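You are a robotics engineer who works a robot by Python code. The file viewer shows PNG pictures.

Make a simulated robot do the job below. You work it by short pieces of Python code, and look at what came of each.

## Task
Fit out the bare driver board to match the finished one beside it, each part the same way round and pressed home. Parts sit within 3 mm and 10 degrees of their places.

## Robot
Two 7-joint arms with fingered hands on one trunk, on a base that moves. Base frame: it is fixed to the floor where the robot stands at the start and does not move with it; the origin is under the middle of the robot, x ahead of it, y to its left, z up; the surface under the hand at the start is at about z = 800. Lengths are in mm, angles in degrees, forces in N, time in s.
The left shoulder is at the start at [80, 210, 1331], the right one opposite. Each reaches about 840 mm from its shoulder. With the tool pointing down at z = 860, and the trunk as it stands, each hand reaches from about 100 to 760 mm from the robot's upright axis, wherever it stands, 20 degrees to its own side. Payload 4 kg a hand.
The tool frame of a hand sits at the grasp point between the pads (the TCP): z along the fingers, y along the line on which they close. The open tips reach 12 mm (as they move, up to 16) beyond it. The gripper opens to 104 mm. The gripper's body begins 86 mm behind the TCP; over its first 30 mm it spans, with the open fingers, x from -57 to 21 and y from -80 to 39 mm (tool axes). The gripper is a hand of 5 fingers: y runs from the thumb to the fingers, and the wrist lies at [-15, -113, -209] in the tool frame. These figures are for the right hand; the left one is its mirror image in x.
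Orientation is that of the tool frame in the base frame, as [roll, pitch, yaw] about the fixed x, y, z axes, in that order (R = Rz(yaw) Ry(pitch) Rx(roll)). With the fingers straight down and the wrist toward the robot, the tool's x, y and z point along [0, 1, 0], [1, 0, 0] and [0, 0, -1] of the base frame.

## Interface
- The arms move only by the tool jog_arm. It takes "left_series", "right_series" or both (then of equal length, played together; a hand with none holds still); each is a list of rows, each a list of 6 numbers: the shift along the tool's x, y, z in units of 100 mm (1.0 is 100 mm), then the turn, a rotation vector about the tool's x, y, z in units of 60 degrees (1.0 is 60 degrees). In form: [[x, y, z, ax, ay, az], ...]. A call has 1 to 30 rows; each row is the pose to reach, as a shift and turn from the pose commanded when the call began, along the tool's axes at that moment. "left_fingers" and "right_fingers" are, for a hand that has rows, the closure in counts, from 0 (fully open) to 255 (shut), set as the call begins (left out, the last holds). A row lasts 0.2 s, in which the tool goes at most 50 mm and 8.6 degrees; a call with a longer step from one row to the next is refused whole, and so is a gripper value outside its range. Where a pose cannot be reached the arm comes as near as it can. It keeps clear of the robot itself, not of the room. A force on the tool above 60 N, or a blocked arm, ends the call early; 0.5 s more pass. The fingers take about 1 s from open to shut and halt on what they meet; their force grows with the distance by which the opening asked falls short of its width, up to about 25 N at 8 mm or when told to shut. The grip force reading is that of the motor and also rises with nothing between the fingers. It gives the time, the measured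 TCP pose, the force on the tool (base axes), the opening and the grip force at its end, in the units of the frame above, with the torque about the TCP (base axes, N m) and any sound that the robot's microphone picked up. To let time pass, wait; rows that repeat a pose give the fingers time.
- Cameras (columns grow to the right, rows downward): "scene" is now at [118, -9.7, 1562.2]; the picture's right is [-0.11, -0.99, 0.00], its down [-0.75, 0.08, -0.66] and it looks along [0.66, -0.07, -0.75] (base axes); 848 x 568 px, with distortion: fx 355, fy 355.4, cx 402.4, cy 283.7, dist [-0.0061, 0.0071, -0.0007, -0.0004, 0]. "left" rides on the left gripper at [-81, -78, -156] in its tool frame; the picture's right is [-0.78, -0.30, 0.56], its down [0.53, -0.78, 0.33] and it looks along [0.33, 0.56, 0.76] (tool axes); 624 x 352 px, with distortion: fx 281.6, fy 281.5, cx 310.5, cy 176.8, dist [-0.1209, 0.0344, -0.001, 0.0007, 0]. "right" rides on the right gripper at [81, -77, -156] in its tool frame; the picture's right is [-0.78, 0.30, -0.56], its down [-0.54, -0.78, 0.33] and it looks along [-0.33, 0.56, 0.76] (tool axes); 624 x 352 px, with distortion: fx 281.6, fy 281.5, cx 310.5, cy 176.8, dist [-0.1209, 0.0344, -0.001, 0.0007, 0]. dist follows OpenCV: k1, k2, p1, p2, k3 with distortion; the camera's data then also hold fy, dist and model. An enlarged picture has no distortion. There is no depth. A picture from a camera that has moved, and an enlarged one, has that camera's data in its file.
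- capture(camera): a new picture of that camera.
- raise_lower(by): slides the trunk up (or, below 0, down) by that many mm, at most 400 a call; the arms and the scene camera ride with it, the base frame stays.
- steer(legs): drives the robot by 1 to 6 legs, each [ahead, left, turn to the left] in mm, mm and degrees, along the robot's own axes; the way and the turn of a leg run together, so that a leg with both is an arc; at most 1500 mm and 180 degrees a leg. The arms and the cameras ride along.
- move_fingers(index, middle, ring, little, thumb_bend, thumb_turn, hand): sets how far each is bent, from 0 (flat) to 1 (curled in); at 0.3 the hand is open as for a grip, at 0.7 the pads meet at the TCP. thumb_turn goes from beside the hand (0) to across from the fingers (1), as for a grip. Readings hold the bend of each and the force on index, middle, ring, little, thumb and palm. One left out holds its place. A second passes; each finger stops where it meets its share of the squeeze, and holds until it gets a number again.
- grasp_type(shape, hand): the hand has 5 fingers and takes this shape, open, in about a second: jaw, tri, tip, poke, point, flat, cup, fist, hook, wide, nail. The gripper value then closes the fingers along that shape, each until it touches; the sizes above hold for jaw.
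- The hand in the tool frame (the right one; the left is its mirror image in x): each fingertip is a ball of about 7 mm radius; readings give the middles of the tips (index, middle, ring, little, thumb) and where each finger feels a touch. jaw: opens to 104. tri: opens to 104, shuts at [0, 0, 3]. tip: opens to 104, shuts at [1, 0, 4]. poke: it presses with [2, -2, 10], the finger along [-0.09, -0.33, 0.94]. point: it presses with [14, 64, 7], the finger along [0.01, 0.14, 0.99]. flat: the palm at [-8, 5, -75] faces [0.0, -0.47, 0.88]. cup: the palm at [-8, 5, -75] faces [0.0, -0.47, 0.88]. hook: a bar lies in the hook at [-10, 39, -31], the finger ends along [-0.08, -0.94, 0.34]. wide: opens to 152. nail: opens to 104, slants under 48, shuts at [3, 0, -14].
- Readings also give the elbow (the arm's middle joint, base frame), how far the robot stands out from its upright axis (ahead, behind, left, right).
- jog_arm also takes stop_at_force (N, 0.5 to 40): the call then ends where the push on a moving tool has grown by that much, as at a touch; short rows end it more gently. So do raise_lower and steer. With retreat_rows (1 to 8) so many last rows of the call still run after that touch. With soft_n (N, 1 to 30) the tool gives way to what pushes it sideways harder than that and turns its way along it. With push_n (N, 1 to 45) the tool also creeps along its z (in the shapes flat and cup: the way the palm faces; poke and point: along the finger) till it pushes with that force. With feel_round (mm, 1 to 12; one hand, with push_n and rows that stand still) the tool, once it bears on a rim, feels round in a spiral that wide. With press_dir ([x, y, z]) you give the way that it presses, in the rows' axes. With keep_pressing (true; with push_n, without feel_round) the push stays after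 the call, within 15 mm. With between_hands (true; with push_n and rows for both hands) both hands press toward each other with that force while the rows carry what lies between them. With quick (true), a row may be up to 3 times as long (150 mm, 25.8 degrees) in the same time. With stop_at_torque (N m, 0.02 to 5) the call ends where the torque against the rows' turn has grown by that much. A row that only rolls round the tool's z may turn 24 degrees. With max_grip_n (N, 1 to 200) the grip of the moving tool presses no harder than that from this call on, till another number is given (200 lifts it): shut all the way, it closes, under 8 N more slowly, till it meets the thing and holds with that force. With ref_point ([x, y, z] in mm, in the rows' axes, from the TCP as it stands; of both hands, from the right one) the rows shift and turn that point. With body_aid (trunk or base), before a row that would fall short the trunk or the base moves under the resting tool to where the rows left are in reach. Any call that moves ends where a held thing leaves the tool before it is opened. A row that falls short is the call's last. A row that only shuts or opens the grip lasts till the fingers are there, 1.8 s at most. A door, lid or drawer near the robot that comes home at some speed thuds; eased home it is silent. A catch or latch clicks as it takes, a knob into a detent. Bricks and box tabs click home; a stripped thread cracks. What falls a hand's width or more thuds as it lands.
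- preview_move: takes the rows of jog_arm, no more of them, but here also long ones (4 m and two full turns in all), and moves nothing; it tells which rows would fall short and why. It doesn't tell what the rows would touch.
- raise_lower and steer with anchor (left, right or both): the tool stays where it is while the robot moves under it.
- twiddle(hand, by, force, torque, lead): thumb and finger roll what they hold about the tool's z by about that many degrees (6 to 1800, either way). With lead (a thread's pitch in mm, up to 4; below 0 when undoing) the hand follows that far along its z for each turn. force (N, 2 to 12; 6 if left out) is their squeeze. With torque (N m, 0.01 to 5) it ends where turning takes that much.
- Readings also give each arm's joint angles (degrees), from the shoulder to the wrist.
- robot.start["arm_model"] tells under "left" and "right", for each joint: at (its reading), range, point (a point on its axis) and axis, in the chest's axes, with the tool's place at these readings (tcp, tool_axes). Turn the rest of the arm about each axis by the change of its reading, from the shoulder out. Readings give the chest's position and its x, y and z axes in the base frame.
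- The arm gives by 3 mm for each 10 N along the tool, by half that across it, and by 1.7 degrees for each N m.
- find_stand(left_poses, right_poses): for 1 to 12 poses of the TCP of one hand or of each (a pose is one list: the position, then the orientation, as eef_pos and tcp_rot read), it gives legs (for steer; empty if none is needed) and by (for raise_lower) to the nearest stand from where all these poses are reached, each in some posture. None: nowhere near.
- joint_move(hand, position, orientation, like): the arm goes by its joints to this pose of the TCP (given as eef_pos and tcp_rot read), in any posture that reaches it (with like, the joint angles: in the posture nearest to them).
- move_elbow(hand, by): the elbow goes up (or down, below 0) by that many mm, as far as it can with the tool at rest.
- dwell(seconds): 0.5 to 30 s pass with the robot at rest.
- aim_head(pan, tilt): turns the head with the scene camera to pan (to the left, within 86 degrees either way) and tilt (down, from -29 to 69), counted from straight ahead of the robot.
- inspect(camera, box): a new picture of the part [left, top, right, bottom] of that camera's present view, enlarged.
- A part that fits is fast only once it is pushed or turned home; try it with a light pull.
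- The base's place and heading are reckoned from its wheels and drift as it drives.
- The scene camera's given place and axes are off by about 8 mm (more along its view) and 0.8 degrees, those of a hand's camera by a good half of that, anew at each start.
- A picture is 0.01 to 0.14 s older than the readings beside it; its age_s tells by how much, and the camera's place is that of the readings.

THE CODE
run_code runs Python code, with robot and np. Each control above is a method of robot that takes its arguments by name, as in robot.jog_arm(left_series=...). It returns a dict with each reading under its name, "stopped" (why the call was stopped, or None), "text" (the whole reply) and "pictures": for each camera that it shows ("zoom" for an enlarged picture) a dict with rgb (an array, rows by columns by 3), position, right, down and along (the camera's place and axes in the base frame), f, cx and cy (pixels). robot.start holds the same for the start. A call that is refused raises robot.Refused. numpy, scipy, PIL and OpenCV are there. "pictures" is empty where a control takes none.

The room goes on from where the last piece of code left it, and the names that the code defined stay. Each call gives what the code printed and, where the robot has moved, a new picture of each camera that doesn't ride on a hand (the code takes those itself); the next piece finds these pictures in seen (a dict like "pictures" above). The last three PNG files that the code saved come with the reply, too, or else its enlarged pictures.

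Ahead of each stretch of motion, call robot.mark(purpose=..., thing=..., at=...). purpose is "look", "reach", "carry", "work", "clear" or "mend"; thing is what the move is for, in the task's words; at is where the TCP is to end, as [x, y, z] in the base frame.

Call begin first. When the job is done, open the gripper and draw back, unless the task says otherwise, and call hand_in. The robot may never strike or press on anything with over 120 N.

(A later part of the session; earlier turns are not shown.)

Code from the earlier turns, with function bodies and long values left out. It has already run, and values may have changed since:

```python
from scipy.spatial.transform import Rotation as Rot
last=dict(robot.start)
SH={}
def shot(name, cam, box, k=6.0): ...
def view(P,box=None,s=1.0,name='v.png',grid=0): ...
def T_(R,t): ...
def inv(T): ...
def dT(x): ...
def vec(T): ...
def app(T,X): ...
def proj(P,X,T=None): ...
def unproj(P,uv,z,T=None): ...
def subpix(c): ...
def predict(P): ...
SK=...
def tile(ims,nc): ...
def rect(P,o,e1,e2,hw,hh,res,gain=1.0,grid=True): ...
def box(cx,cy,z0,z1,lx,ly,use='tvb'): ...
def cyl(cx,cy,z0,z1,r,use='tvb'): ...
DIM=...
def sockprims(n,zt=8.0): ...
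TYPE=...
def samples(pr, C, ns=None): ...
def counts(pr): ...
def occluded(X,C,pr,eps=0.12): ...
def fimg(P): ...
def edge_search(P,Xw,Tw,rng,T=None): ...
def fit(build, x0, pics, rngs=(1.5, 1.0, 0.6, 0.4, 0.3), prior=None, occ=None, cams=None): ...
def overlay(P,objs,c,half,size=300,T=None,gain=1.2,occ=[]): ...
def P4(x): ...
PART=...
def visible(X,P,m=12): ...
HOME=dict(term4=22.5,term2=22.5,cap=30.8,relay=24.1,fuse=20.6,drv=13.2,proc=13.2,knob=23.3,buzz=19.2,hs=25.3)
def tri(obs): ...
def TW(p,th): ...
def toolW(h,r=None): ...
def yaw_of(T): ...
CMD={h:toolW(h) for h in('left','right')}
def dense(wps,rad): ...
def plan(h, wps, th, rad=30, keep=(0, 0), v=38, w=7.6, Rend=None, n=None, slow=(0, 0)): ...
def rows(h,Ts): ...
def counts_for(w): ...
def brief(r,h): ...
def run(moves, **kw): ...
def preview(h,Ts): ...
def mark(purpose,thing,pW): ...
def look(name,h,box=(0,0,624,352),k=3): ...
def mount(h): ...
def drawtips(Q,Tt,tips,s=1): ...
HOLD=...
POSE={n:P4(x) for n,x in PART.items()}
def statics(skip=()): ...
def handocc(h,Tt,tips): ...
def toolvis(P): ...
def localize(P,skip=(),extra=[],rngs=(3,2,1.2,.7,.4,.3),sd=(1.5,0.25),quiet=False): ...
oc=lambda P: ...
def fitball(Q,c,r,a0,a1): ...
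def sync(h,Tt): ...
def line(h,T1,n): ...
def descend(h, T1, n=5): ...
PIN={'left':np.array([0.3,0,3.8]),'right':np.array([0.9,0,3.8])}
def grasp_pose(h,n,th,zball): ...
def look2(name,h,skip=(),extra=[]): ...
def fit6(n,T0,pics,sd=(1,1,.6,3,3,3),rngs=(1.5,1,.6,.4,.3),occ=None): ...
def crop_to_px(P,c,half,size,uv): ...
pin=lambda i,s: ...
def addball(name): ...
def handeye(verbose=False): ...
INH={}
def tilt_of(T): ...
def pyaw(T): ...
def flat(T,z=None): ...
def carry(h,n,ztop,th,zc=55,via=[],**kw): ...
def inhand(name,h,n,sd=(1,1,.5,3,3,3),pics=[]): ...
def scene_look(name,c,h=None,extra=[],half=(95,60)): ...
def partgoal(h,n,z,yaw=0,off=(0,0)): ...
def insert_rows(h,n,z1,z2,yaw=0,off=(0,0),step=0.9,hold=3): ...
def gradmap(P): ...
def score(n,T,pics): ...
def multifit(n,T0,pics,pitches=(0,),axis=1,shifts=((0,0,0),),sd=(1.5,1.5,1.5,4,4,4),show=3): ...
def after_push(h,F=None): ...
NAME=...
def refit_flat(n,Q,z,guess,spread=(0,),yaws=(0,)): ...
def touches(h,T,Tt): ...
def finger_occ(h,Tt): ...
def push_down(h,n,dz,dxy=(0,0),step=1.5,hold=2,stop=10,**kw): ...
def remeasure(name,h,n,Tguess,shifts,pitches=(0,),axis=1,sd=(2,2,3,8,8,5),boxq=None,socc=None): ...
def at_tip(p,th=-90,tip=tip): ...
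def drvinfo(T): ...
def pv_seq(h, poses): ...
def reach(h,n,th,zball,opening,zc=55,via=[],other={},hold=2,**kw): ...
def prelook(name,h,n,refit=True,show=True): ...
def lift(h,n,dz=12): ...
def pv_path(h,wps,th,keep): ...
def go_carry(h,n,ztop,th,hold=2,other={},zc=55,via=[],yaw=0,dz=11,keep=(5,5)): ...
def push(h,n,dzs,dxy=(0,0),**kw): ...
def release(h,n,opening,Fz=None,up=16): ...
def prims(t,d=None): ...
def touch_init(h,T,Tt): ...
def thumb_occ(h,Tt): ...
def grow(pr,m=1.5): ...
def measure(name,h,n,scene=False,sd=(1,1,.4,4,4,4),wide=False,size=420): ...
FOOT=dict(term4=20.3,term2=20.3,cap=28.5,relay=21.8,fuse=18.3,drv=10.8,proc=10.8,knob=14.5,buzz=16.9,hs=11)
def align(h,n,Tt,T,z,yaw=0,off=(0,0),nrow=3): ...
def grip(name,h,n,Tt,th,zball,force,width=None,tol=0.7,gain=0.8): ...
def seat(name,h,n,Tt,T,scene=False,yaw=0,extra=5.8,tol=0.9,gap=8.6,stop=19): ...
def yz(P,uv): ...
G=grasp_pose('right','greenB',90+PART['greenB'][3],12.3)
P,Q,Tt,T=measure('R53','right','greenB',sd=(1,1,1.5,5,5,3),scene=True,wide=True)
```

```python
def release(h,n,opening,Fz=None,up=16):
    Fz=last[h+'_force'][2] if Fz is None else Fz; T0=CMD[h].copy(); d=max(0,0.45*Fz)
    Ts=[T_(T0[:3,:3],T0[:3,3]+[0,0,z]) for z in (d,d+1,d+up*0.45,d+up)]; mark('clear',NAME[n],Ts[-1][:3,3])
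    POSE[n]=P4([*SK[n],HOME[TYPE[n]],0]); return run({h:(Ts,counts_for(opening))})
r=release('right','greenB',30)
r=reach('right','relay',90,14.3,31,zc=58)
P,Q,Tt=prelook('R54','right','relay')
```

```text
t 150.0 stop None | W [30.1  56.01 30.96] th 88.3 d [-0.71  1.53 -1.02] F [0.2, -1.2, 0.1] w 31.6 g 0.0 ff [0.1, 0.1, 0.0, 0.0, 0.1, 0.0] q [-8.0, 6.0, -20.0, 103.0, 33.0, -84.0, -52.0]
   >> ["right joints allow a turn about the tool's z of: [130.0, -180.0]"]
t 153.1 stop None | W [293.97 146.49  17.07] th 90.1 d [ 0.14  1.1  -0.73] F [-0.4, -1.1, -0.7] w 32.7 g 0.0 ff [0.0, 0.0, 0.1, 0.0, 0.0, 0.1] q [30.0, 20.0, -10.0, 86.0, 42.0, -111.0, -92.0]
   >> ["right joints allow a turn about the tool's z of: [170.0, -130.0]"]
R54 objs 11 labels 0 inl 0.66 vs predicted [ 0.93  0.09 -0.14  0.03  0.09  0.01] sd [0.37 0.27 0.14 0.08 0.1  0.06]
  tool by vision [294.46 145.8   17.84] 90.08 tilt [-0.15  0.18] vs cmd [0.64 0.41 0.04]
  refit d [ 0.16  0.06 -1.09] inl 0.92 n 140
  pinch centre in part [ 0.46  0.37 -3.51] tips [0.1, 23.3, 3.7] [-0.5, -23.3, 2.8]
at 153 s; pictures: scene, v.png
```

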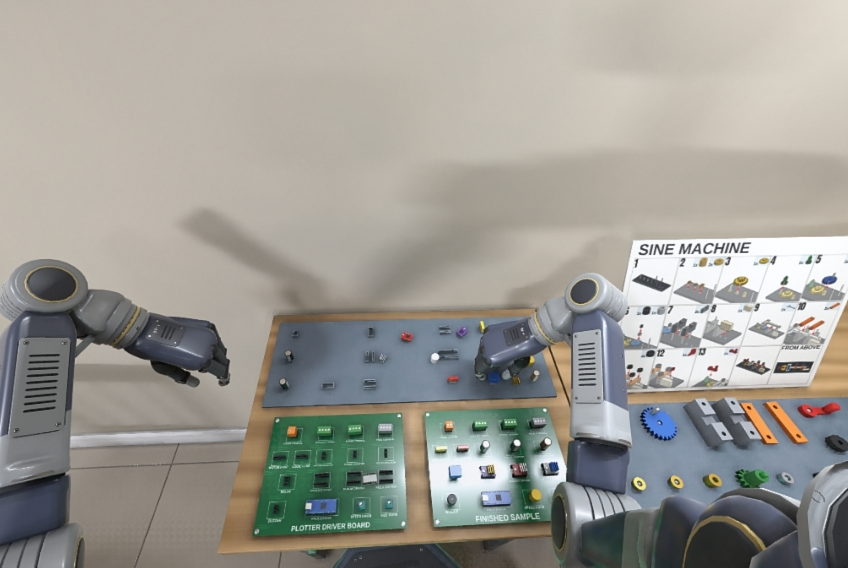

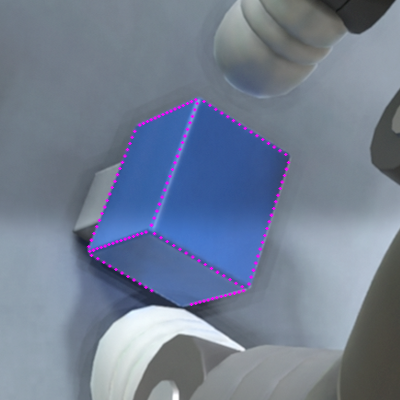

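```python
def other_look(name,h2,c,h,extra=[]):
    p=robot.capture(camera=h2)['pictures'][h2]; p['cam']=h2; p['epoch']=1; p['T']=predict(p); q=app(inv(p['T']),c); xy=q[:2]/q[2]; r2=xy@xy; u,v=xy*(1-0.1209*r2+0.0344*r2*r2)*281.6+[310.5,176.8]
    if not(5<u<619 and 5<v<347): print('   not in view',u,v); return None
    O=shot(name,h2,[u-95,max(0,v-55),u+95,v+55],6); O['T']=predict(O); localize(O,extra=extra+handocc(h,CMD[h],last[h+'_fingertips']),sd=(1.2,.2)); return O
def triple(name,h,n,Q,Tt,T,scene=True,other=True,size=380,sd=(1,1,1,3,3,3)):
    t=TYPE[n]; pics=[Q]; h2='left' if h=='right' else 'right'
    if scene: S=scene_look('S'+name,np.array([np.clip(T[0,3],-30,40),np.clip(T[1,3],-10,10),0.]),h,extra=[(T,prims(t))]); S['occ']=finger_occ(h,Tt); pics.append(S)
    if other:
        O=other_look('O'+name,h2,T[:3,3],h,extra=[(T,prims(t))])
        if O is not None: O['occ']=[(Tt,[(a,b,c-1.5) for a,b,c in handocc(h,Tt,last[h+'_fingertips'])[0][1]])]; pics.append(O)
    T2,x,info=fit6(n,T,pics,rngs=(1.5,1,.6,.5,.4,.3),sd=sd); print('  multi',T2[:3,3],'off',T2[:2,3]-SK[n],'yaw %.1f'%pyaw(T2),'tilt',tilt_of(T2),'scores',[np.round(score(n,T2,[p])).tolist() for p in pics],'foot',app(T2,[0,0,-FOOT[t]])-[*SK[n],0])
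    view(tile([overlay(p,[(T2,prims(t))],T2[:3,3]-[0,0,8],22,size=size,occ=p['occ']) for p in pics],len(pics))); return T2
P,Q,Tt,T=grip('R55','right','relay',Tt,90+PART['relay'][3],14.3,16,tol=0.8)
r=go_carry('right','relay',34.5,90,zc=58)
P,Q,Tt,T=measure('R56','right','relay'); T=triple('R56','right','relay',Q,Tt,T)
```

```text
t 154.4 stop None | W [294.07 146.5   17.07] th 90.1 d [-0.4   0.7  -0.78] F [0.5, 0.5, -1.5] w 15.3 g 15.7 ff [12.2, 0.1, 0.0, 0.0, 12.1, 0.0] q [30.0, 20.0, -10.0, 86.0, 42.0, -111.0, -92.0]
   >> ["right joints allow a turn about the tool's z of: [170.0, -130.0]"]
R55 objs 10 labels 0 inl 0.65 vs predicted [ 1.02 -0.04  0.1  -0.04 -0.01 -0.  ] sd [0.37 0.29 0.16 0.09 0.1  0.07]
  tool by vision [294.5  145.85  17.53] 90.06 tilt [-0.04  0.12] vs cmd [ 0.04  0.05 -0.31]
  moved [-0.74  0.01 -0.08 -1.8  -2.23  1.22] score [ 88. 107.]
   touch in part [-8.32 -0.3  -4.43] tip [-13.01  -0.17  -4.14]
   touch in part [10.03  0.72 -3.72] tip [15.33  0.08 -3.55]
  in hand [ 0.38  0.26 -0.24]
t 158.7 stop None | W [-74.63 -16.26  32.41] th 89.6 d [ 0.12  1.35 -1.84] F [0.0, 0.6, -0.4] w 14.0 g 15.9 ff [15.3, 0.1, 0.0, 0.0, 15.3, 0.0] q [-17.0, 13.0, -38.0, 99.0, 25.0, -73.0, -28.0]
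   >> ["right joints allow a turn about the tool's z of: [220.0, -180.0]"]
R56 objs 10 labels 8 inl 0.86 vs predicted [ 0.12  0.53  0.76 -0.04  0.11 -0.05] sd [0.39 0.31 0.15 0.09 0.11 0.05]
  tool by vision [-75.24 -17.53  32.11] 89.69 tilt [-2.05  1.96] vs cmd [-0.49  0.08 -2.15]
  mono [-75.41 -18.    32.58] off [-0.41  0.  ] yaw 0.9 tilt [ 0.99 -1.89] score [ 92. 107.] in hand [ 0.45  0.18 -0.48] was [ 0.38  0.26 -0.24]
   touch in part [-9.09  1.06 -5.21] tip [-13.01  -0.06  -4.64]
   touch in part [ 9.52  0.25 -3.76] tip [15.32 -0.18 -3.47]
  foot off [-0.78  0.72 10.79]
SR56 objs 6 labels 9 inl 0.90 vs predicted [-0.09 -0.18 -0.1   0.   -0.   -0.03] sd [1.07 0.99 0.63 0.1  0.08 0.05]
OR56 objs 14 labels 6 inl 0.78 vs predicted [-0.43  0.9  -0.44  0.02  0.15  0.04] sd [0.32 0.4  0.23 0.06 0.05 0.05]
  multi [-75.46 -17.92  32.43] off [-0.46  0.08] yaw 0.5 tilt [ 0.97 -1.92] scores [[87.0, 107.0], [29.0, 107.0], [35.0, 49.0]] foot [-0.83  0.81 10.64]
at 159 s; pictures: scene, g.png, v.png
```

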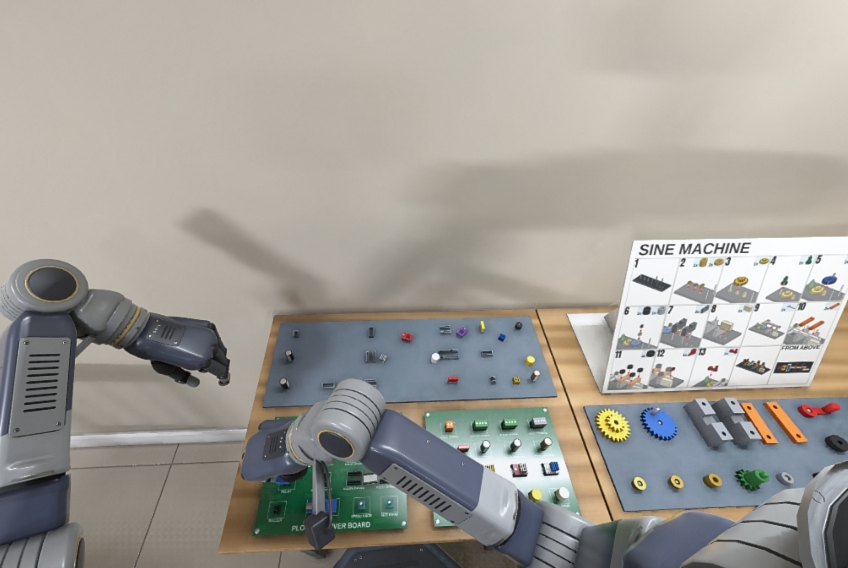

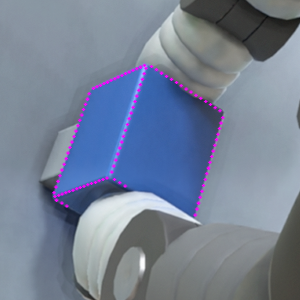

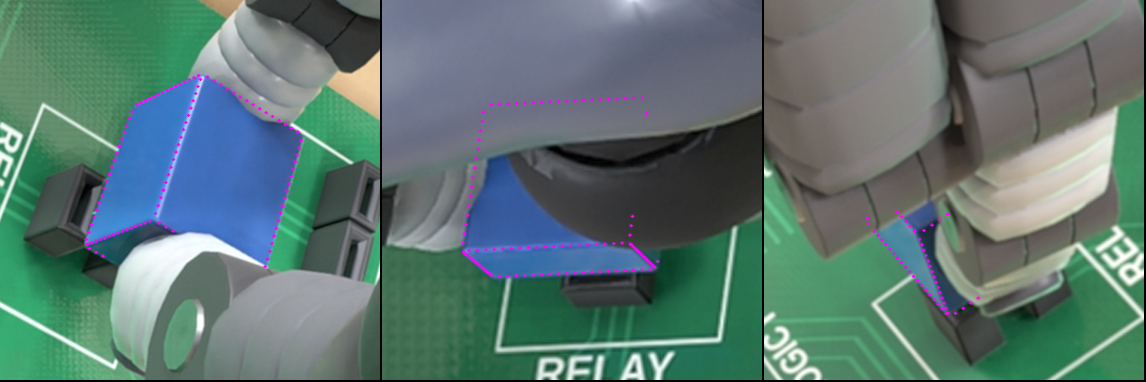

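```python
def meas(name,h,n,scene=True,other=False,push=False,wide=False):
    P,Q,Tt,T=measure(name,h,n,sd=(1,1,1.5,4,4,3) if push else (1,1,.4,4,4,4),wide=wide)
    if scene or other: T=triple(name,h,n,Q,Tt,T,scene=scene,other=other,sd=(1,1,1.2 if push else .6,3,3,3))
    return P,Q,Tt,T
def snapped(r): return 'snap' in r['text'] or 'click' in r['text']
def seat2(name,h,n,Tt,T,scene=True,other=False,yaw=0,tol=0.8,gap=8.6,d1=None,extra=5,stop=22,do_align=True):
    t=TYPE[n]; z1=HOME[t]+gap
    for it in range(2):
        f=app(T,[0,0,-FOOT[t]])[:2]-SK[n]
        if it==0 and not do_align and np.abs(f).max()<tol: break
        align(h,n,Tt,T,z1,yaw); P,Q,Tt,T=meas(name+'a%d'%it,h,n,scene,other); f=app(T,[0,0,-FOOT[t]])[:2]-SK[n]
        if np.abs(f).max()<tol+0.3: break
    else: print('not aligned'); return None,P,Q,Tt,T
    sync(h,Tt); INH[h]=inv(Tt)@T; d=d1 or (T[2,3]-HOME[t]-0.3); k=int(np.ceil((d-1)/2.4))
    r=push(h,n,[0.3,1]+list(np.linspace(1,d,k+1)[1:]),-0.65*f,stop_at_force=stop); ok=snapped(r)
    P,Q,Tt,T=meas(name+'p',h,n,scene,other,push=True); INH[h]=inv(Tt)@T
    f=app(T,[0,0,-FOOT[t]])-[*SK[n],0]
    if r['stopped'] or np.abs(f[:2]).max()>1.0 or T[2,3]>HOME[t]+6.2: print('check!'); return ok,P,Q,Tt,T
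    if not ok or T[2,3]>HOME[t]+0.8:
        d=T[2,3]-HOME[t]+extra; k=int(np.ceil(d/2.2)); e=T[:2,3]-SK[n]
        r=push(h,n,[0.3]+list(np.linspace(0,d,k+1)[1:])+[d],-0.9*e,stop_at_force=stop-4); ok=ok or snapped(r)
        P,Q,Tt,T=meas(name+'q',h,n,scene,other,push=True); INH[h]=inv(Tt)@T
    print('SNAP' if ok else 'no snap'); return ok,P,Q,Tt,T
ok,P,Q,Tt,T=seat2('R57','right','relay',Tt,T)
```

```text
t 159.8 stop None | W [-75.69 -17.96  32.51] th 89.1 d [-0.92 -0.33  0.15] F [1.0, 0.2, -0.5] w 14.0 g 15.8 ff [15.3, 0.0, 0.0, 0.0, 15.2, 0.0] q [-18.0, 14.0, -38.0, 98.0, 26.0, -75.0, -26.0]
   >> ["right joints allow a turn about the tool's z of: [110.0, -170.0]"]
R57a0 objs 10 labels 8 inl 0.85 vs predicted [ 0.01  0.12 -0.42 -0.07  0.08 -0.03] sd [0.4  0.33 0.15 0.09 0.11 0.05]
  tool by vision [-74.72 -18.37  33.28] 89.12 tilt [-1.16  0.05] vs cmd [ 0.05 -0.75  0.91]
  mono [-74.83 -18.86  33.84] off [ 0.17 -0.86] yaw 0.5 tilt [ 0.12 -0.01] score [ 91. 106.] in hand [ 0.49  0.12 -0.56] was [ 0.38  0.23 -0.33]
   touch in part [-8.77 -0.1  -4.2 ] tip [-13.07   0.    -4.72]
   touch in part [ 9.95 -0.15 -3.74] tip [15.26 -0.17 -3.54]
  foot off [ 0.12 -0.85 12.04]
SR57a0 objs 6 labels 8 inl 0.90 vs predicted [-0.03 -0.19 -0.32 -0.   -0.01 -0.03] sd [1.07 1.01 0.64 0.1  0.08 0.05]
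  multi [-74.62 -19.1   34.31] off [ 0.38 -1.1 ] yaw 0.3 tilt [-0.1   0.02] scores [[92.0, 107.0], [65.0, 105.0]] foot [ 0.42 -1.11 12.51]
t 161.1 stop None | W [-73.37 -16.85  32.01] th 88.8 d [1.72 0.41 0.35] F [0.0, 0.0, 0.5] w 14.0 g 16.7 ff [15.2, 0.0, 0.0, 0.0, 15.2, 0.0] q [-18.0, 14.0, -38.0, 98.0, 26.0, -74.0, -26.0]
   >> ["right joints allow a turn about the tool's z of: [110.0, -170.0]"]
R57a1 objs 9 labels 8 inl 0.86 vs predicted [ 0.01 -0.35 -0.58  0.03  0.16 -0.19] sd [0.39 0.33 0.15 0.09 0.11 0.05]
  tool by vision [-74.53 -17.59  31.86] 88.61 tilt [-1.05 -0.04] vs cmd [ 0.57 -0.32  0.19]
  mono [-74.3  -18.39  33.04] off [ 0.7  -0.39] yaw -0.2 tilt [-0.14  0.2 ] score [ 93. 106.] in hand [ 0.79 -0.22 -1.18] was [ 0.73 -0.09 -1.04]
   touch in part [-9.41  0.9  -4.99] tip [-13.43   0.29  -5.3 ]
   touch in part [ 9.59  0.8  -5.08] tip [14.9   0.18 -4.19]
  foot off [ 0.75 -0.46 11.24]
SR57a1 objs 6 labels 9 inl 0.90 vs predicted [ 0.03 -0.28 -0.36 -0.   -0.   -0.03] sd [1.05 1.   0.63 0.1  0.08 0.05]
  multi [-74.37 -18.37  33.  ] off [ 0.63 -0.37] yaw -0.2 tilt [-0.18  0.09] scores [[92.0, 106.0], [63.0, 104.0]] foot [ 0.69 -0.4  11.2 ]
t 162.6 stop None | W [-76.16 -14.78  28.01] th 88.6 d [-1.18  2.54  4.75] F [0.2, -1.5, 9.7] w 14.4 g 15.8 ff [16.0, 0.0, 0.0, 0.1, 18.0, 0.0] q [-18.0, 14.0, -38.0, 97.0, 26.0, -73.0, -27.0]
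   >> ["right joints allow a turn about the tool's z of: [120.0, -170.0]"]
   tips [0.8, 13.1, 4.4] [0.3, -15.2, 2.7] mean F None
R57p objs 9 labels 8 inl 0.86 vs predicted [-0.03 -0.98 -0.07 -0.01  0.12 -0.06] sd [0.38 0.32 0.15 0.09 0.11 0.05]
  tool by vision [-75.82 -16.3   28.34] 88.57 tilt [-1.35  0.06] vs cmd [-0.84  1.03  5.08]
  mono [-74.89 -17.48  31.28] off [0.11 0.52] yaw -1.7 tilt [-0.36  4.15] score [ 94. 110.] in hand [ 1.16 -0.89 -2.96] was [ 0.78 -0.15 -1.14]
   touch in part [-10.42   1.02  -6.88] tip [-14.22   0.81  -6.87]
   touch in part [ 8.51  1.95 -6.11] tip [14.12  1.36 -6.03]
  foot off [ 0.25 -1.06  9.54]
SR57p objs 6 labels 9 inl 0.90 vs predicted [-0.26 -0.21 -0.07 -0.01  0.   -0.03] sd [1.05 1.   0.63 0.1  0.08 0.05]
  multi [-75.54 -16.9   30.16] off [-0.54  1.1 ] yaw -1.4 tilt [-0.06  4.27] scores [[86.0, 109.0], [60.0, 109.0]] foot [-0.51 -0.52  8.42]
t 164.3 stop None | W [-74.84 -16.08  22.11] th 88.7 d [-0.34  2.24  9.92] F [-1.6, -2.3, 17.4] w 15.1 g 16.2 ff [17.1, 0.1, 0.0, 0.0, 19.4, 0.0] q [-17.0, 13.0, -38.0, 96.0, 26.0, -72.0, -28.0]
   >> ["right joints allow a turn about the tool's z of: [120.0, -170.0]", 'heard: snap']
   tips [0.9, 13.2, 2.5] [0.3, -15.2, 2.7] mean F None
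R57q objs 9 labels 8 inl 0.87 vs predicted [-0.7   0.68  0.51  0.08 -0.01 -0.13] sd [0.36 0.3  0.14 0.09 0.11 0.04]
  tool by vision [-75.63 -16.94  21.2 ] 88.63 tilt [-1.66  0.29] vs cmd [-1.14  1.38  9.01]
  mono [-75.22 -17.59  23.85] off [-0.22  0.41] yaw -0.0 tilt [-0.56  2.41] score [ 94. 110.] in hand [ 0.63 -0.35 -2.66] was [ 0.6  -0.26 -1.83]
   touch in part [-9.26  0.29 -5.09] tip [-13.74   0.27  -4.62]
   touch in part [ 8.32  0.32 -6.17] tip [14.64  0.26 -5.92]
  foot off [-0.01 -0.51  2.07]
SR57q objs 6 labels 9 inl 0.91 vs predicted [-0.15 -0.08 -0.27  0.01  0.   -0.02] sd [1.06 0.99 0.63 0.1  0.08 0.05]
  multi [-75.26 -17.55  23.76] off [-0.26  0.45] yaw -0.2 tilt [-0.45  2.54] scores [[93.0, 110.0], [57.0, 110.0]] foot [-0.09 -0.51  1.98]
SNAP
at 164 s; pictures: scene, v.png
```

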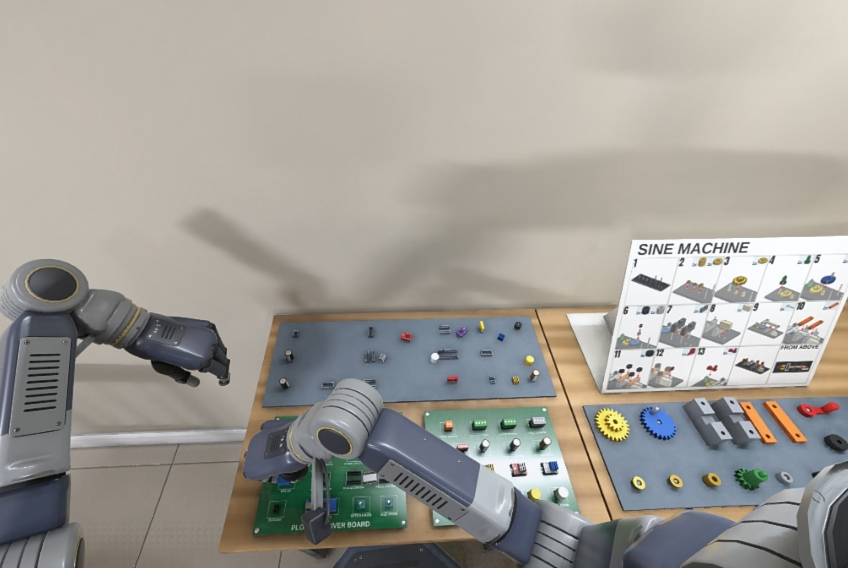

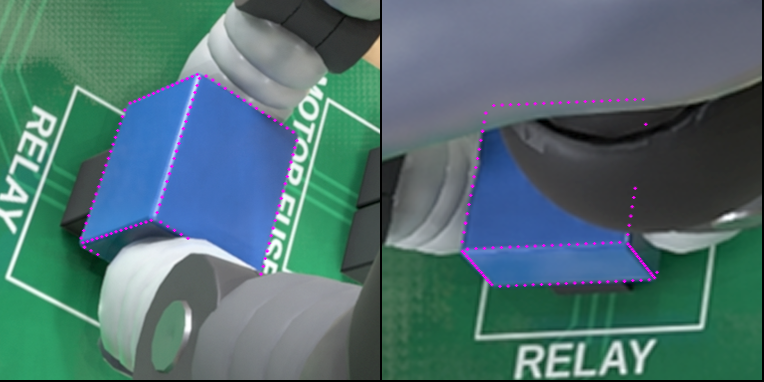

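```python
VERB=False
_localize=localize
def localize(P,**kw): return _localize(P,quiet=True,**kw)
def brief(r,h):
    T=toolW(h,r); ex=[l for l in r['text'].split('\n') if not l.startswith(('left_','right_','time','trunk travel','robot x','stands out','chest','head pan','left joints allow','right joints allow'))]
    ff=r[h+'_finger forces']; print(h[0],'t',r['time'],'W',T[:3,3].round(1),'F',r[h+'_force'],'w',r[h+'_gripper_width'],'ff',ff[0],ff[1],ff[4],'q',np.round(r[h+'_joint angles']).astype(int).tolist(),ex or '')
r=release('right','relay',28)
PART['fuseY']=np.array([294.84,265.6,14.3,-90.5]); POSE['fuseY']=P4(PART['fuseY']); PART['fuseR'][2]=14.3; POSE['fuseR']=P4(PART['fuseR'])
r=reach('right','fuseY',-0.5,10.8,30,zc=58)
P,Q,Tt=prelook('R58','right','fuseY')
```

```text
r t 165.6 W [-75.3 -17.   36. ] F [0.3, -0.6, -0.3] w 29.5 ff 0.0 0.1 0.0 q [-18, 14, -38, 98, 26, -75, -26] 
r t 170.7 W [294.4 270.   12.8] F [0.4, 0.0, -0.6] w 31.7 ff 0.1 0.1 0.0 q [15, 16, -11, 90, 2, -68, 2] 
  tool by vision [294.29 269.74  13.2 ] -0.57 tilt [-0.09 -0.27] vs cmd [-0.55  3.14 -1.1 ]
  refit d [ 0.09 -0.08  0.07] inl 0.83 n 66
  pinch centre in part [-3.2  -0.67 -4.59] tips [0.1, 23.0, 3.9] [-0.2, -23.2, 2.7]
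at 171 s; pictures: scene, v.png
```

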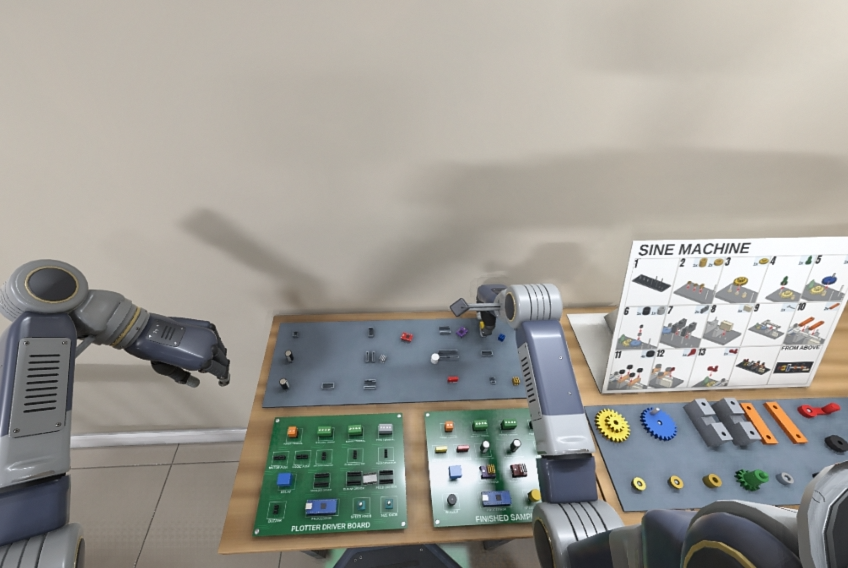

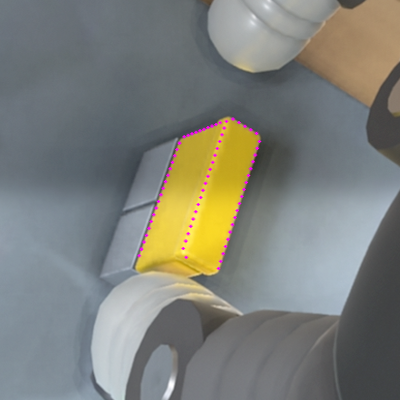

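```python
CT={'right':Tt.copy(),'left':CMD['left'].copy()}
def blend(A,B,g,gr):
    return T_(A[:3,:3]@Rot.from_rotvec(gr*Rot.from_matrix(A[:3,:3].T@B[:3,:3]).as_rotvec()).as_matrix(),A[:3,3]+g*(B[:3,3]-A[:3,3]))
_run=run
def run(moves,**kw):
    before={h:CMD[h].copy() for h in moves}; r=_run(moves,**kw)
    for h in moves: CT[h]=CT[h]@inv(before[h])@CMD[h]
    return r
_look2=look2
def look2(name,h,**kw):
    import io,contextlib
    with contextlib.redirect_stdout(io.StringIO()): P,Q,Tt=_look2(name,h,**kw)
    e=Tt[:3,3]-CT[h][:3,3]; F=np.linalg.norm(last[h+'_force'])
    print('  tool',Tt[:3,3].round(1),'th %.1f'%yaw_of(Tt),'vs CT',e.round(1),np.degrees(Rot.from_matrix(Tt[:3,:3]@CT[h][:3,:3].T).as_rotvec()).round(2))
    if F<1.8: CT[h]=blend(CT[h],Tt,0.4 if np.linalg.norm(e)<2 else 0.8,0.3)
    return P,Q,Tt
def use_ct(h): sync(h,CT[h])
def after_push(h):
    F=max(last.get(h+'_mean force',last[h+'_force'])[2],last[h+'_force'][2]); z=toolW(h)[2,3]-0.45*F; CMD[h][2,3]=z; CT[h][2,3]=z
_reach=reach; _go_carry=go_carry
def reach(h,*a,**k): use_ct(h); return _reach(h,*a,**k)
def go_carry(h,*a,**k): use_ct(h); return _go_carry(h,*a,**k)
def touches(h,T,Tt):
    tc=last.get(h+'_touch') or [None]*5
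    print('   touch',[None if c is None else app(inv(T)@Tt,c).round(1).tolist() for c in (tc[0],tc[1],tc[4])])
sync('right',Tt); G=grasp_pose('right','fuseY',-0.5,10.8); mark('reach',NAME['fuseY'],G[:3,3]); r=run({'right':(line('right',G,2)+[G],None)})
P,Q,Tt=prelook('R59','right','fuseY',show=False)
```

```text
r t 171.4 W [293.8 264.9  15.6] F [-0.1, 0.5, 0.4] w 31.7 ff 0.0 0.0 0.0 q [15, 15, -11, 91, 2, -68, 1] 
  tool [294.3 266.   14.2] th -0.5 vs CT [-0.7 -0.5 -0.1] [ 0.26  0.02 -0.05]
  refit d [ 0.02  0.01 -0.11] inl 0.83 n 89
  pinch centre in part [ 0.55 -0.68 -3.6 ] tips [0.1, 23.0, 3.9] [-0.2, -23.2, 2.7]
at 171 s; pictures: scene, t.png
```

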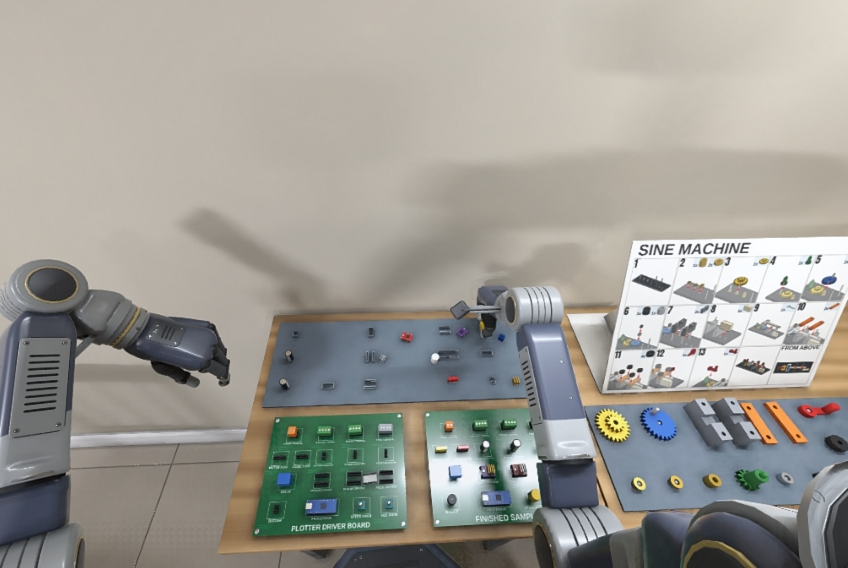

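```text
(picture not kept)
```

```python
P,Q,Tt,T=grip('R60','right','fuseY',Tt,-0.5,10.8,14,tol=0.5)
def level_inh(h,n,Tt,T):
    INH[h]=inv(Tt)@P4([T[0,3],T[1,3],PART[n][2],pyaw(T)])
level_inh('right','fuseY',Tt,T)
r=go_carry('right','fuseY',31.5,90,zc=58)
P,Q,Tt,T=meas('R61','right','fuseY',scene=True,other=True,wide=True)
```

```text
r t 171.9 W [294.1 265.1  15.6] F [-0.4, -0.1, 0.3] w 31.7 ff 0.1 0.0 0.0 q [15, 15, -11, 91, 2, -68, 1] 
r t 173.6 W [294.1 265.1  15.6] F [0.0, 0.2, -0.6] w 14.3 ff 12.5 0.1 12.5 q [15, 15, -11, 91, 2, -68, 1] 
  tool [294.6 266.   14.3] th -0.6 vs CT [-0.6 -0.8  0. ] [ 0.4   0.02 -0.09]
  moved [-0.08  0.21  0.03  0.73  1.92  3.04] score [36. 59.]
   touch [[-10.0, -0.2, -4.1], None, [8.8, -0.9, -3.5]]
  in hand [-0.56 -0.35  0.01]
r t 179.0 W [-91.3  16.3  31.4] F [0.0, -0.3, 0.2] w 13.8 ff 12.7 0.0 12.7 q [-18, 20, -37, 91, 28, -73, -24] 
  tool [-91.5  15.5  31.8] th 86.9 vs CT [ 1.9 -1.9  0.3] [ 0.1   0.29 -0.03]
  mono [-92.24  16.25  31.69] off [ 0.76 -1.75] yaw -7.7 tilt [-8.41  3.72] score [43. 61.] in hand [-0.69  0.75  0.11] was [-0.56 -0.35  0.04]
   touch [[-9.6, -1.1, -2.6], None, [9.2, -0.3, -4.4]]
  foot off [ 3.45 -2.94 13.63]
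  multi [-91.89  15.83  32.32] off [ 1.11 -2.17] yaw -7.4 tilt [-8.26  3.31] scores [[40.0, 61.0], [17.0, 57.0], [0, 0]] foot [ 3.75 -3.23 14.24]
at 179 s; pictures: scene, g.png, v.png
```

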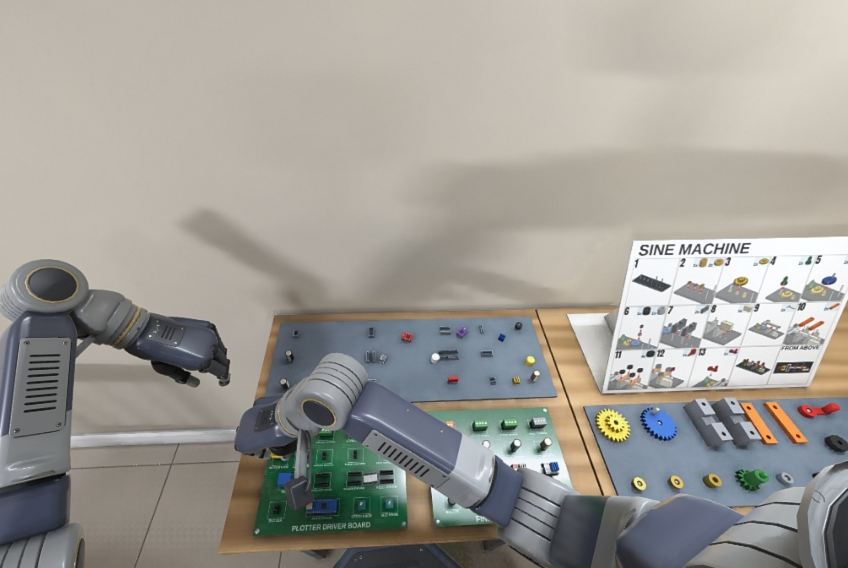

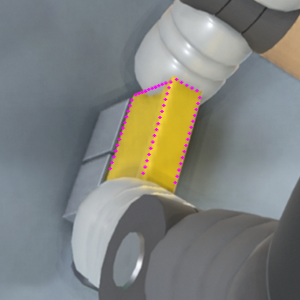

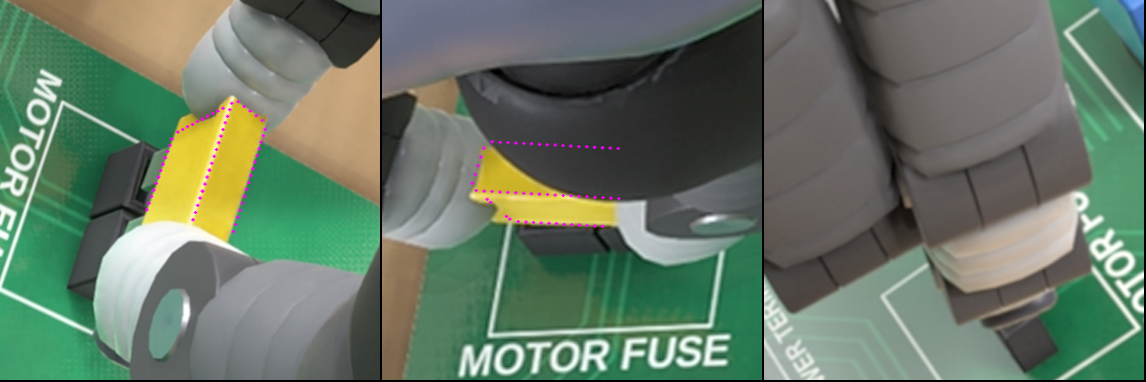

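```python
S=SH['SR61']; c0=np.array([-92,16,23.])
view(tile([overlay(Q,[],c0,16,size=640,gain=1.1),overlay(S,[],c0,16,size=640,gain=1.2)],2));
```

```text
at 179 s; pictures: v.png
```

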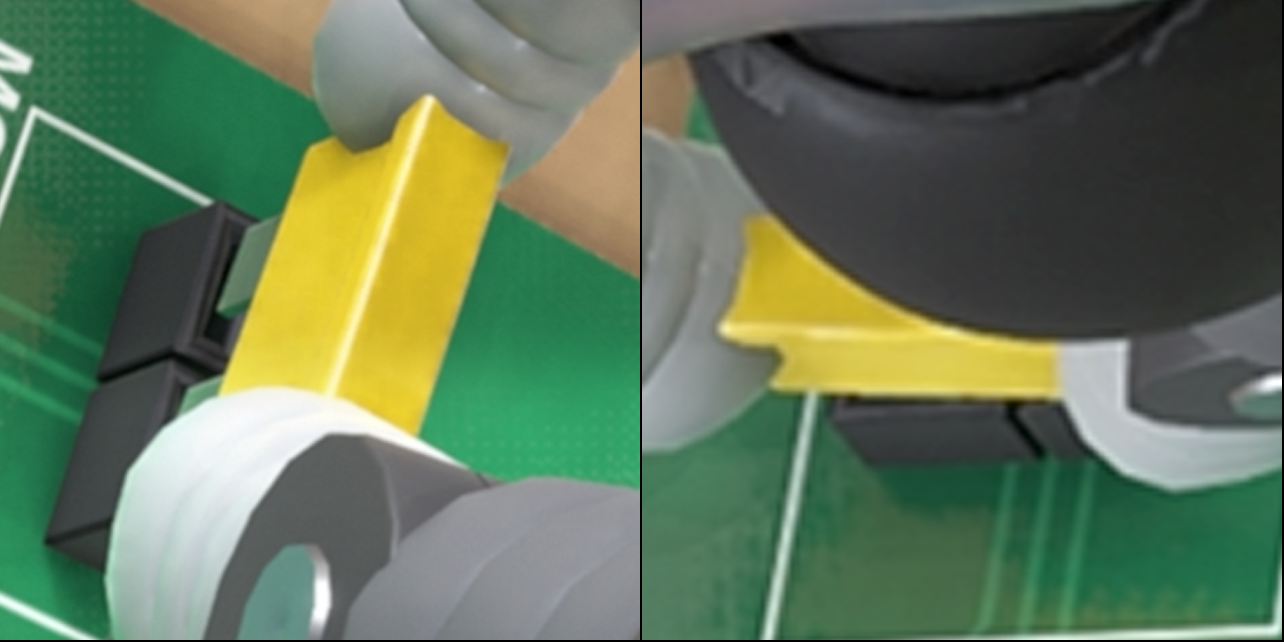

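```python
import inspect as _ins
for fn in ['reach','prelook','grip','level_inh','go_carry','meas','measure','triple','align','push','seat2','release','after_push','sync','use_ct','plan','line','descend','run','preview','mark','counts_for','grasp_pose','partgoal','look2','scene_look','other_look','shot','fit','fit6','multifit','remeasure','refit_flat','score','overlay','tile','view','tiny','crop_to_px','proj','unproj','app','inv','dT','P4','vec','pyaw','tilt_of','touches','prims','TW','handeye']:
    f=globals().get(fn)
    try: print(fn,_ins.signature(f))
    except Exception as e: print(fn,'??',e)
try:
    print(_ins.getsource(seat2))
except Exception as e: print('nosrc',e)
print(DIM); print(FOOT); print(TYPE); print(HOME); print(HOLD)
print(prims('fuseY') if True else '')
print(Q.keys(), S.keys())
```

```text
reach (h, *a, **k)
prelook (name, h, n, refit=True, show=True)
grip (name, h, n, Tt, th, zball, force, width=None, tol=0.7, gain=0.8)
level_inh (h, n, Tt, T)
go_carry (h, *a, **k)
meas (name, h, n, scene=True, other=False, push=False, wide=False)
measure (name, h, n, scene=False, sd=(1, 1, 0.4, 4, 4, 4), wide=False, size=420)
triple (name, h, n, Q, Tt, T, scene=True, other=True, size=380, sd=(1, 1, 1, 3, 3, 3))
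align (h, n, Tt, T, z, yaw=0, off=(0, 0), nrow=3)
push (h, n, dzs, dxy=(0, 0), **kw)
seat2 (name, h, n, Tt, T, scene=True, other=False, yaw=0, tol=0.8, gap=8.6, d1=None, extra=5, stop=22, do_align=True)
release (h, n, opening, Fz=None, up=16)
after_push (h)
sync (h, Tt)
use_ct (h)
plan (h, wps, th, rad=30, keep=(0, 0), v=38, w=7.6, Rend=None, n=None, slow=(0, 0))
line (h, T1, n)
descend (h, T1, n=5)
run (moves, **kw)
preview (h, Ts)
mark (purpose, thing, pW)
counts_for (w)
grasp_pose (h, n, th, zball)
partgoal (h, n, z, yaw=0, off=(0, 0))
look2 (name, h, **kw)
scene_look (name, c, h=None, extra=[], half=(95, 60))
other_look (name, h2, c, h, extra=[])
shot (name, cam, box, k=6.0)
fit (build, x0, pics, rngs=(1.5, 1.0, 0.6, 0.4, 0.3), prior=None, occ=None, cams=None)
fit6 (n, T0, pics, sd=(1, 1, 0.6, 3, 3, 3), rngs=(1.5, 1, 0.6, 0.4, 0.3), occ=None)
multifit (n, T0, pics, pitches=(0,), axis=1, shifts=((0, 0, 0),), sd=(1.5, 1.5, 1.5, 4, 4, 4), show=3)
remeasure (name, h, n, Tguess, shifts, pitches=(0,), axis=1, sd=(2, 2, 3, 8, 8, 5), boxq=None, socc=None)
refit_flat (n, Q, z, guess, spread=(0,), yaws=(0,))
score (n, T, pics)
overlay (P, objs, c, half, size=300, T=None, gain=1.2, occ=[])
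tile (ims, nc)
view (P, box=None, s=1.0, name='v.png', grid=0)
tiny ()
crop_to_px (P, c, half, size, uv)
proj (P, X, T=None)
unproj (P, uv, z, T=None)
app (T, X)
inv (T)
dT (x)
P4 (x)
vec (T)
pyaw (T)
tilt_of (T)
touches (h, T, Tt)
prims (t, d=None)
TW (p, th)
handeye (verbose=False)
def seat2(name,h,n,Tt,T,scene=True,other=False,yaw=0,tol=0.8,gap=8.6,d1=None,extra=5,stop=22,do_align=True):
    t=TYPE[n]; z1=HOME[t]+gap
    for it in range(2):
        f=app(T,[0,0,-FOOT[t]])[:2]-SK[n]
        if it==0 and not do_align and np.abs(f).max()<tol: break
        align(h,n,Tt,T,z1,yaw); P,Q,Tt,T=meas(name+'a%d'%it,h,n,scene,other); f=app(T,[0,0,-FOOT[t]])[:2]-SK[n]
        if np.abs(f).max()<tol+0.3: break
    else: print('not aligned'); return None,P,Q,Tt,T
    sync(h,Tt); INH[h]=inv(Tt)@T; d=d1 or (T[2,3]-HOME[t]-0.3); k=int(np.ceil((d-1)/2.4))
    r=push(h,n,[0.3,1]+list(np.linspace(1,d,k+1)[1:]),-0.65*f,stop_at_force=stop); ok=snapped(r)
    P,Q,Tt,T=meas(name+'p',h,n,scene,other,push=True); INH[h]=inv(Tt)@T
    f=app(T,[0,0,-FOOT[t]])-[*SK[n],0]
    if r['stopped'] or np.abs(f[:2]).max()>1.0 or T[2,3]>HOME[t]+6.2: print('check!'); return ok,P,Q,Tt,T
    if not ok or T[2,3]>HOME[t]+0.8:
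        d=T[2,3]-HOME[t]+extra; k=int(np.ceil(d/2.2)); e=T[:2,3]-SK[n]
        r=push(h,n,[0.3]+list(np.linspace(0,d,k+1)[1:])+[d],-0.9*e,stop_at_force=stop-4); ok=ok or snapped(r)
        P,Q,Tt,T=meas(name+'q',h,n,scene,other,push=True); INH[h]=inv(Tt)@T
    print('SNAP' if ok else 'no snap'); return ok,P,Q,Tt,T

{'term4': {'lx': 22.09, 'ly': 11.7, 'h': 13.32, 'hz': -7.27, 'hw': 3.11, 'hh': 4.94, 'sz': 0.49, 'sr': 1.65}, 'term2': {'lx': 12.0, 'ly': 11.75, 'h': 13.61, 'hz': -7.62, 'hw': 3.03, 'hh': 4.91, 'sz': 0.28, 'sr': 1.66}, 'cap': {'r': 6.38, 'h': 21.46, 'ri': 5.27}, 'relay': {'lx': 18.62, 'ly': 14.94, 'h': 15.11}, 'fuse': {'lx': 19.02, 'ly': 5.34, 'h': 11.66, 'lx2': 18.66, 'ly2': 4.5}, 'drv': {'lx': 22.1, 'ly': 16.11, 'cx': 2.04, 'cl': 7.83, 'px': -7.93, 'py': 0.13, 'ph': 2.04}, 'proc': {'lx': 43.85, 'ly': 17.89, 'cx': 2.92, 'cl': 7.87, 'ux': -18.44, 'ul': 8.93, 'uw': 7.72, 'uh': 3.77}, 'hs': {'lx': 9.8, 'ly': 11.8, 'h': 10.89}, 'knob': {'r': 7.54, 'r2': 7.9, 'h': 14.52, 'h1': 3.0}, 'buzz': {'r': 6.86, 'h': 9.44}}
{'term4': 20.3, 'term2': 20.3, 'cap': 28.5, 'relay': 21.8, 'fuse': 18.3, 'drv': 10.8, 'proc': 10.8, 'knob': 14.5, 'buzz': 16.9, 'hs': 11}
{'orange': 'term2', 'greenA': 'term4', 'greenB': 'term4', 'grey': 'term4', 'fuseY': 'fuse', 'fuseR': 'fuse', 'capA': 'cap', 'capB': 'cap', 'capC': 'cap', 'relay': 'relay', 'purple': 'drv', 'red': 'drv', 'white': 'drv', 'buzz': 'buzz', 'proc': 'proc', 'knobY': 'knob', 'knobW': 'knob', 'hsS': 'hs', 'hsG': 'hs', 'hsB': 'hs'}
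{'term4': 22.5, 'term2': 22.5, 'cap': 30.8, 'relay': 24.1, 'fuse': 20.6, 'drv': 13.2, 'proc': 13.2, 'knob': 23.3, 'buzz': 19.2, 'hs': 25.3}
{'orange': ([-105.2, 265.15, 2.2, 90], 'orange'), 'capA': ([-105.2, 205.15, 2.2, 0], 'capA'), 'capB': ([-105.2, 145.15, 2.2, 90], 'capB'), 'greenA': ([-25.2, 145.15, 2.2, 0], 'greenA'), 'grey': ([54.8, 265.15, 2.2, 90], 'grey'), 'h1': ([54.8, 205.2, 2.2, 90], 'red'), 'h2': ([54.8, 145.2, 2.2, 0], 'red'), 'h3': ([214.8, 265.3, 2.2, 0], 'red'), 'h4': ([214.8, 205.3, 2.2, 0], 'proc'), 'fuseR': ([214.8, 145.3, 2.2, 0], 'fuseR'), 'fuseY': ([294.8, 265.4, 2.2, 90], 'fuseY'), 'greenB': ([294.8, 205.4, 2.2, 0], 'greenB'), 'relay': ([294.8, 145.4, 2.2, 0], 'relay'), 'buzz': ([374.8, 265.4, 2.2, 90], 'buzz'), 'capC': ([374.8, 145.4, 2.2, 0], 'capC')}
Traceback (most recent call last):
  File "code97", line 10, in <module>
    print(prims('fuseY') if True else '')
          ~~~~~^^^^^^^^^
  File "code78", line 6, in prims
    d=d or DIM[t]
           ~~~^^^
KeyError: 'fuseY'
at 179 s; pictures: none, as the robot has not moved
```

```python
from scipy.optimize import least_squares
c0=np.array([-92,16,23.])
qp=lambda uv: crop_to_px(Q,c0,16,640,uv); sp=lambda uv: crop_to_px(S,c0,16,640,np.array(uv)-[642,0])
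d=DIM['fuse']; print(prims('fuse'))
def dl(P,A,B,uv):
    a,b=proj(P,A),proj(P,B); t=(b-a)/np.linalg.norm(b-a); v=uv-a; return v[0]*t[1]-v[1]*t[0]
def resf(x):
    T=P4([-92,16,32,0])@dT(x); lx,ly,h=19.0/2,5.3/2,11.66
    A=lambda p: app(T,p); sq=Q['f']/app(inv(Q['T']),c0)[2]; ss=S['f']/app(inv(S['T']),c0)[2]
    r=list((proj(Q,A([-lx,-ly,0]))-qp((430,97)))/sq)+list((proj(Q,A([-lx,ly,0]))-qp((508,145)))/sq)+list((proj(Q,A([-lx,-ly,-h]))-qp((310,147)))/sq)
    r+=[dl(Q,A([-lx,-ly,0]),A([lx,-ly,0]),qp((331,395)))/sq,dl(Q,A([-lx,ly,0]),A([lx,ly,0]),qp((418,433)))/sq,dl(Q,A([-lx,-ly,-h]),A([lx,-ly,-h]),qp((222,388)))/sq]
    r+=list((proj(S,A([-lx,-ly,0]))-sp((721,328)))/ss)+list((proj(S,A([-lx,-ly,-h]))-sp((772,388)))/ss)+list((proj(S,A([-lx,ly,0]))-sp((745,217)))/ss)+[dl(S,A([-lx,-ly,-h]),A([lx,-ly,-h]),sp((1060,400)))/ss]
    return np.array(r)
o=least_squares(resf,np.zeros(6),loss='soft_l1',f_scale=0.3); print(o.x,resf(o.x).round(2))
T=P4([-92,16,32,0])@dT(o.x); print(T[:3,3],pyaw(T),tilt_of(T),app(T,[0,0,-18.3]))
blades=[box(sx*4.75,0,-18.3,-11.66,5.2,0.8) for sx in(-1,1)]
view(tile([overlay(p,[(T,prims('fuse')+blades)],c0,16,size=640,gain=1.4) for p in (Q,S)],2))
```

```text
[('box', array([-9.51, -2.67, -1.6 ]), array([9.51, 2.67, 0.  ]), 't'), ('box', array([ -9.33,  -2.25, -11.66]), array([ 9.33,  2.25, -1.6 ]), 'vb')]
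[ 0.75 -0.44  0.34  1.46  2.22 -2.3 ] [-0.06 -0.1   0.28  0.02 -0.09 -0.11  0.26 -0.06  0.06 -0.01  0.05  0.12  0.16  0.06 -0.18 -0.27]
[-91.25  15.56  32.34] -2.2717971055724417 [ 2.19 -1.5 ] [-91.95  16.04  14.06]
at 179 s; pictures: v.png
```

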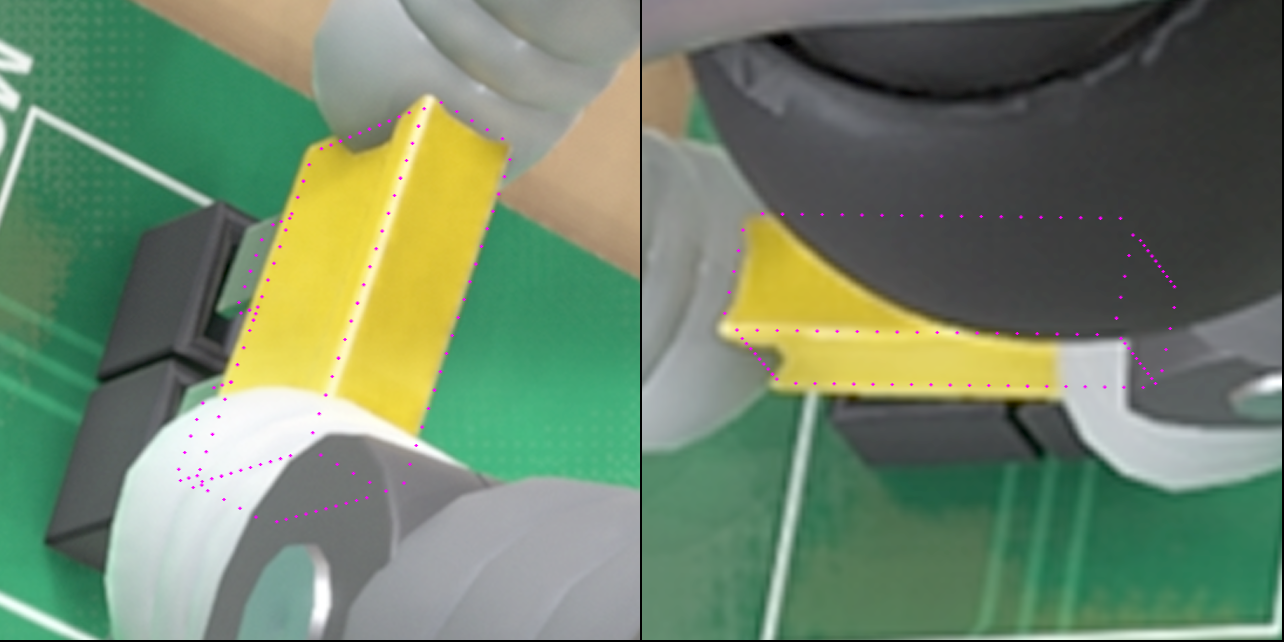

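```python
_prims1=prims
def prims(t,d=None):
    d=d or DIM[t]
    if t=='fuse': return [box(0,0,-d['h'],0,d['lx'],d['ly'],'tvb')]+[box(sx*d['bx'],0,-d['h']-d['bl'],-d['h'],d['bw'],0.8,'vb') for sx in(-1,1)]
    return _prims1(t,d)
DIM['fuse'].update(bx=4.75,bl=6.7,bw=5.2,ly=5.1,lx=19.0)
def resf2(x):
    T=P4([-92,16,32,0])@dT(x[:6]); A=lambda p: app(T,p); sq=Q['f']/app(inv(Q['T']),c0)[2]
    return np.r_[resf(x[:6]),(proj(Q,A([-x[6]-x[7]/2,-0.4,-x[8]]))-qp((246,229)))/sq,(proj(Q,A([-x[6]+x[7]/2,-0.4,-x[8]]))-qp((217,311)))/sq,(x[6]-4.75)*0.1]
o=least_squares(resf2,np.r_[o.x[:6],4.75,5.2,18.3],loss='soft_l1',f_scale=0.3); print(o.x,resf2(o.x).round(2))
T=P4([-92,16,32,0])@dT(o.x[:6]); print(T[:3,3],pyaw(T),tilt_of(T),app(T,[0,0,-18.3]))
Q['occ']=thumb_occ('right',Tt)
S['occ']=finger_occ('right',Tt)+[(np.eye(4),[('sph',unproj(S,sp((980,80)),45),11.5)])]
T2,x,info=fit6('fuseY',T,[Q,S],sd=(.5,.5,.5,2,2,2),rngs=(.5,.4,.3)); print(x,T2[:3,3],pyaw(T2),tilt_of(T2),app(T2,[0,0,-18.3]))
view(tile([overlay(p,[(T2,prims('fuse'))],c0,16,size=640,gain=1.4,occ=p['occ']) for p in (Q,S)],2)); touches('right',T2,Tt)
```

```text
[ 0.75 -0.44  0.33  1.43  2.25 -2.26  5.25  4.87 20.57] [-0.06 -0.1   0.28  0.02 -0.09 -0.11  0.25 -0.06  0.06 -0.    0.05  0.11  0.16  0.06 -0.18 -0.27  0.02  0.01 -0.02 -0.    0.05]
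[-91.25  15.56  32.33] -2.2353652592963056 [ 2.22 -1.48] [-91.96  16.04  14.04]
[ 0.32  0.19 -0.01 -1.92  0.96  0.4 ] [-90.93  15.74  32.31] -1.825141396841089 [3.25 0.4 ] [-91.97  15.61  14.04]
   touch [[-10.2, 0.2, -5.2], None, [8.5, -1.0, -3.0]]
at 179 s; pictures: v.png
```

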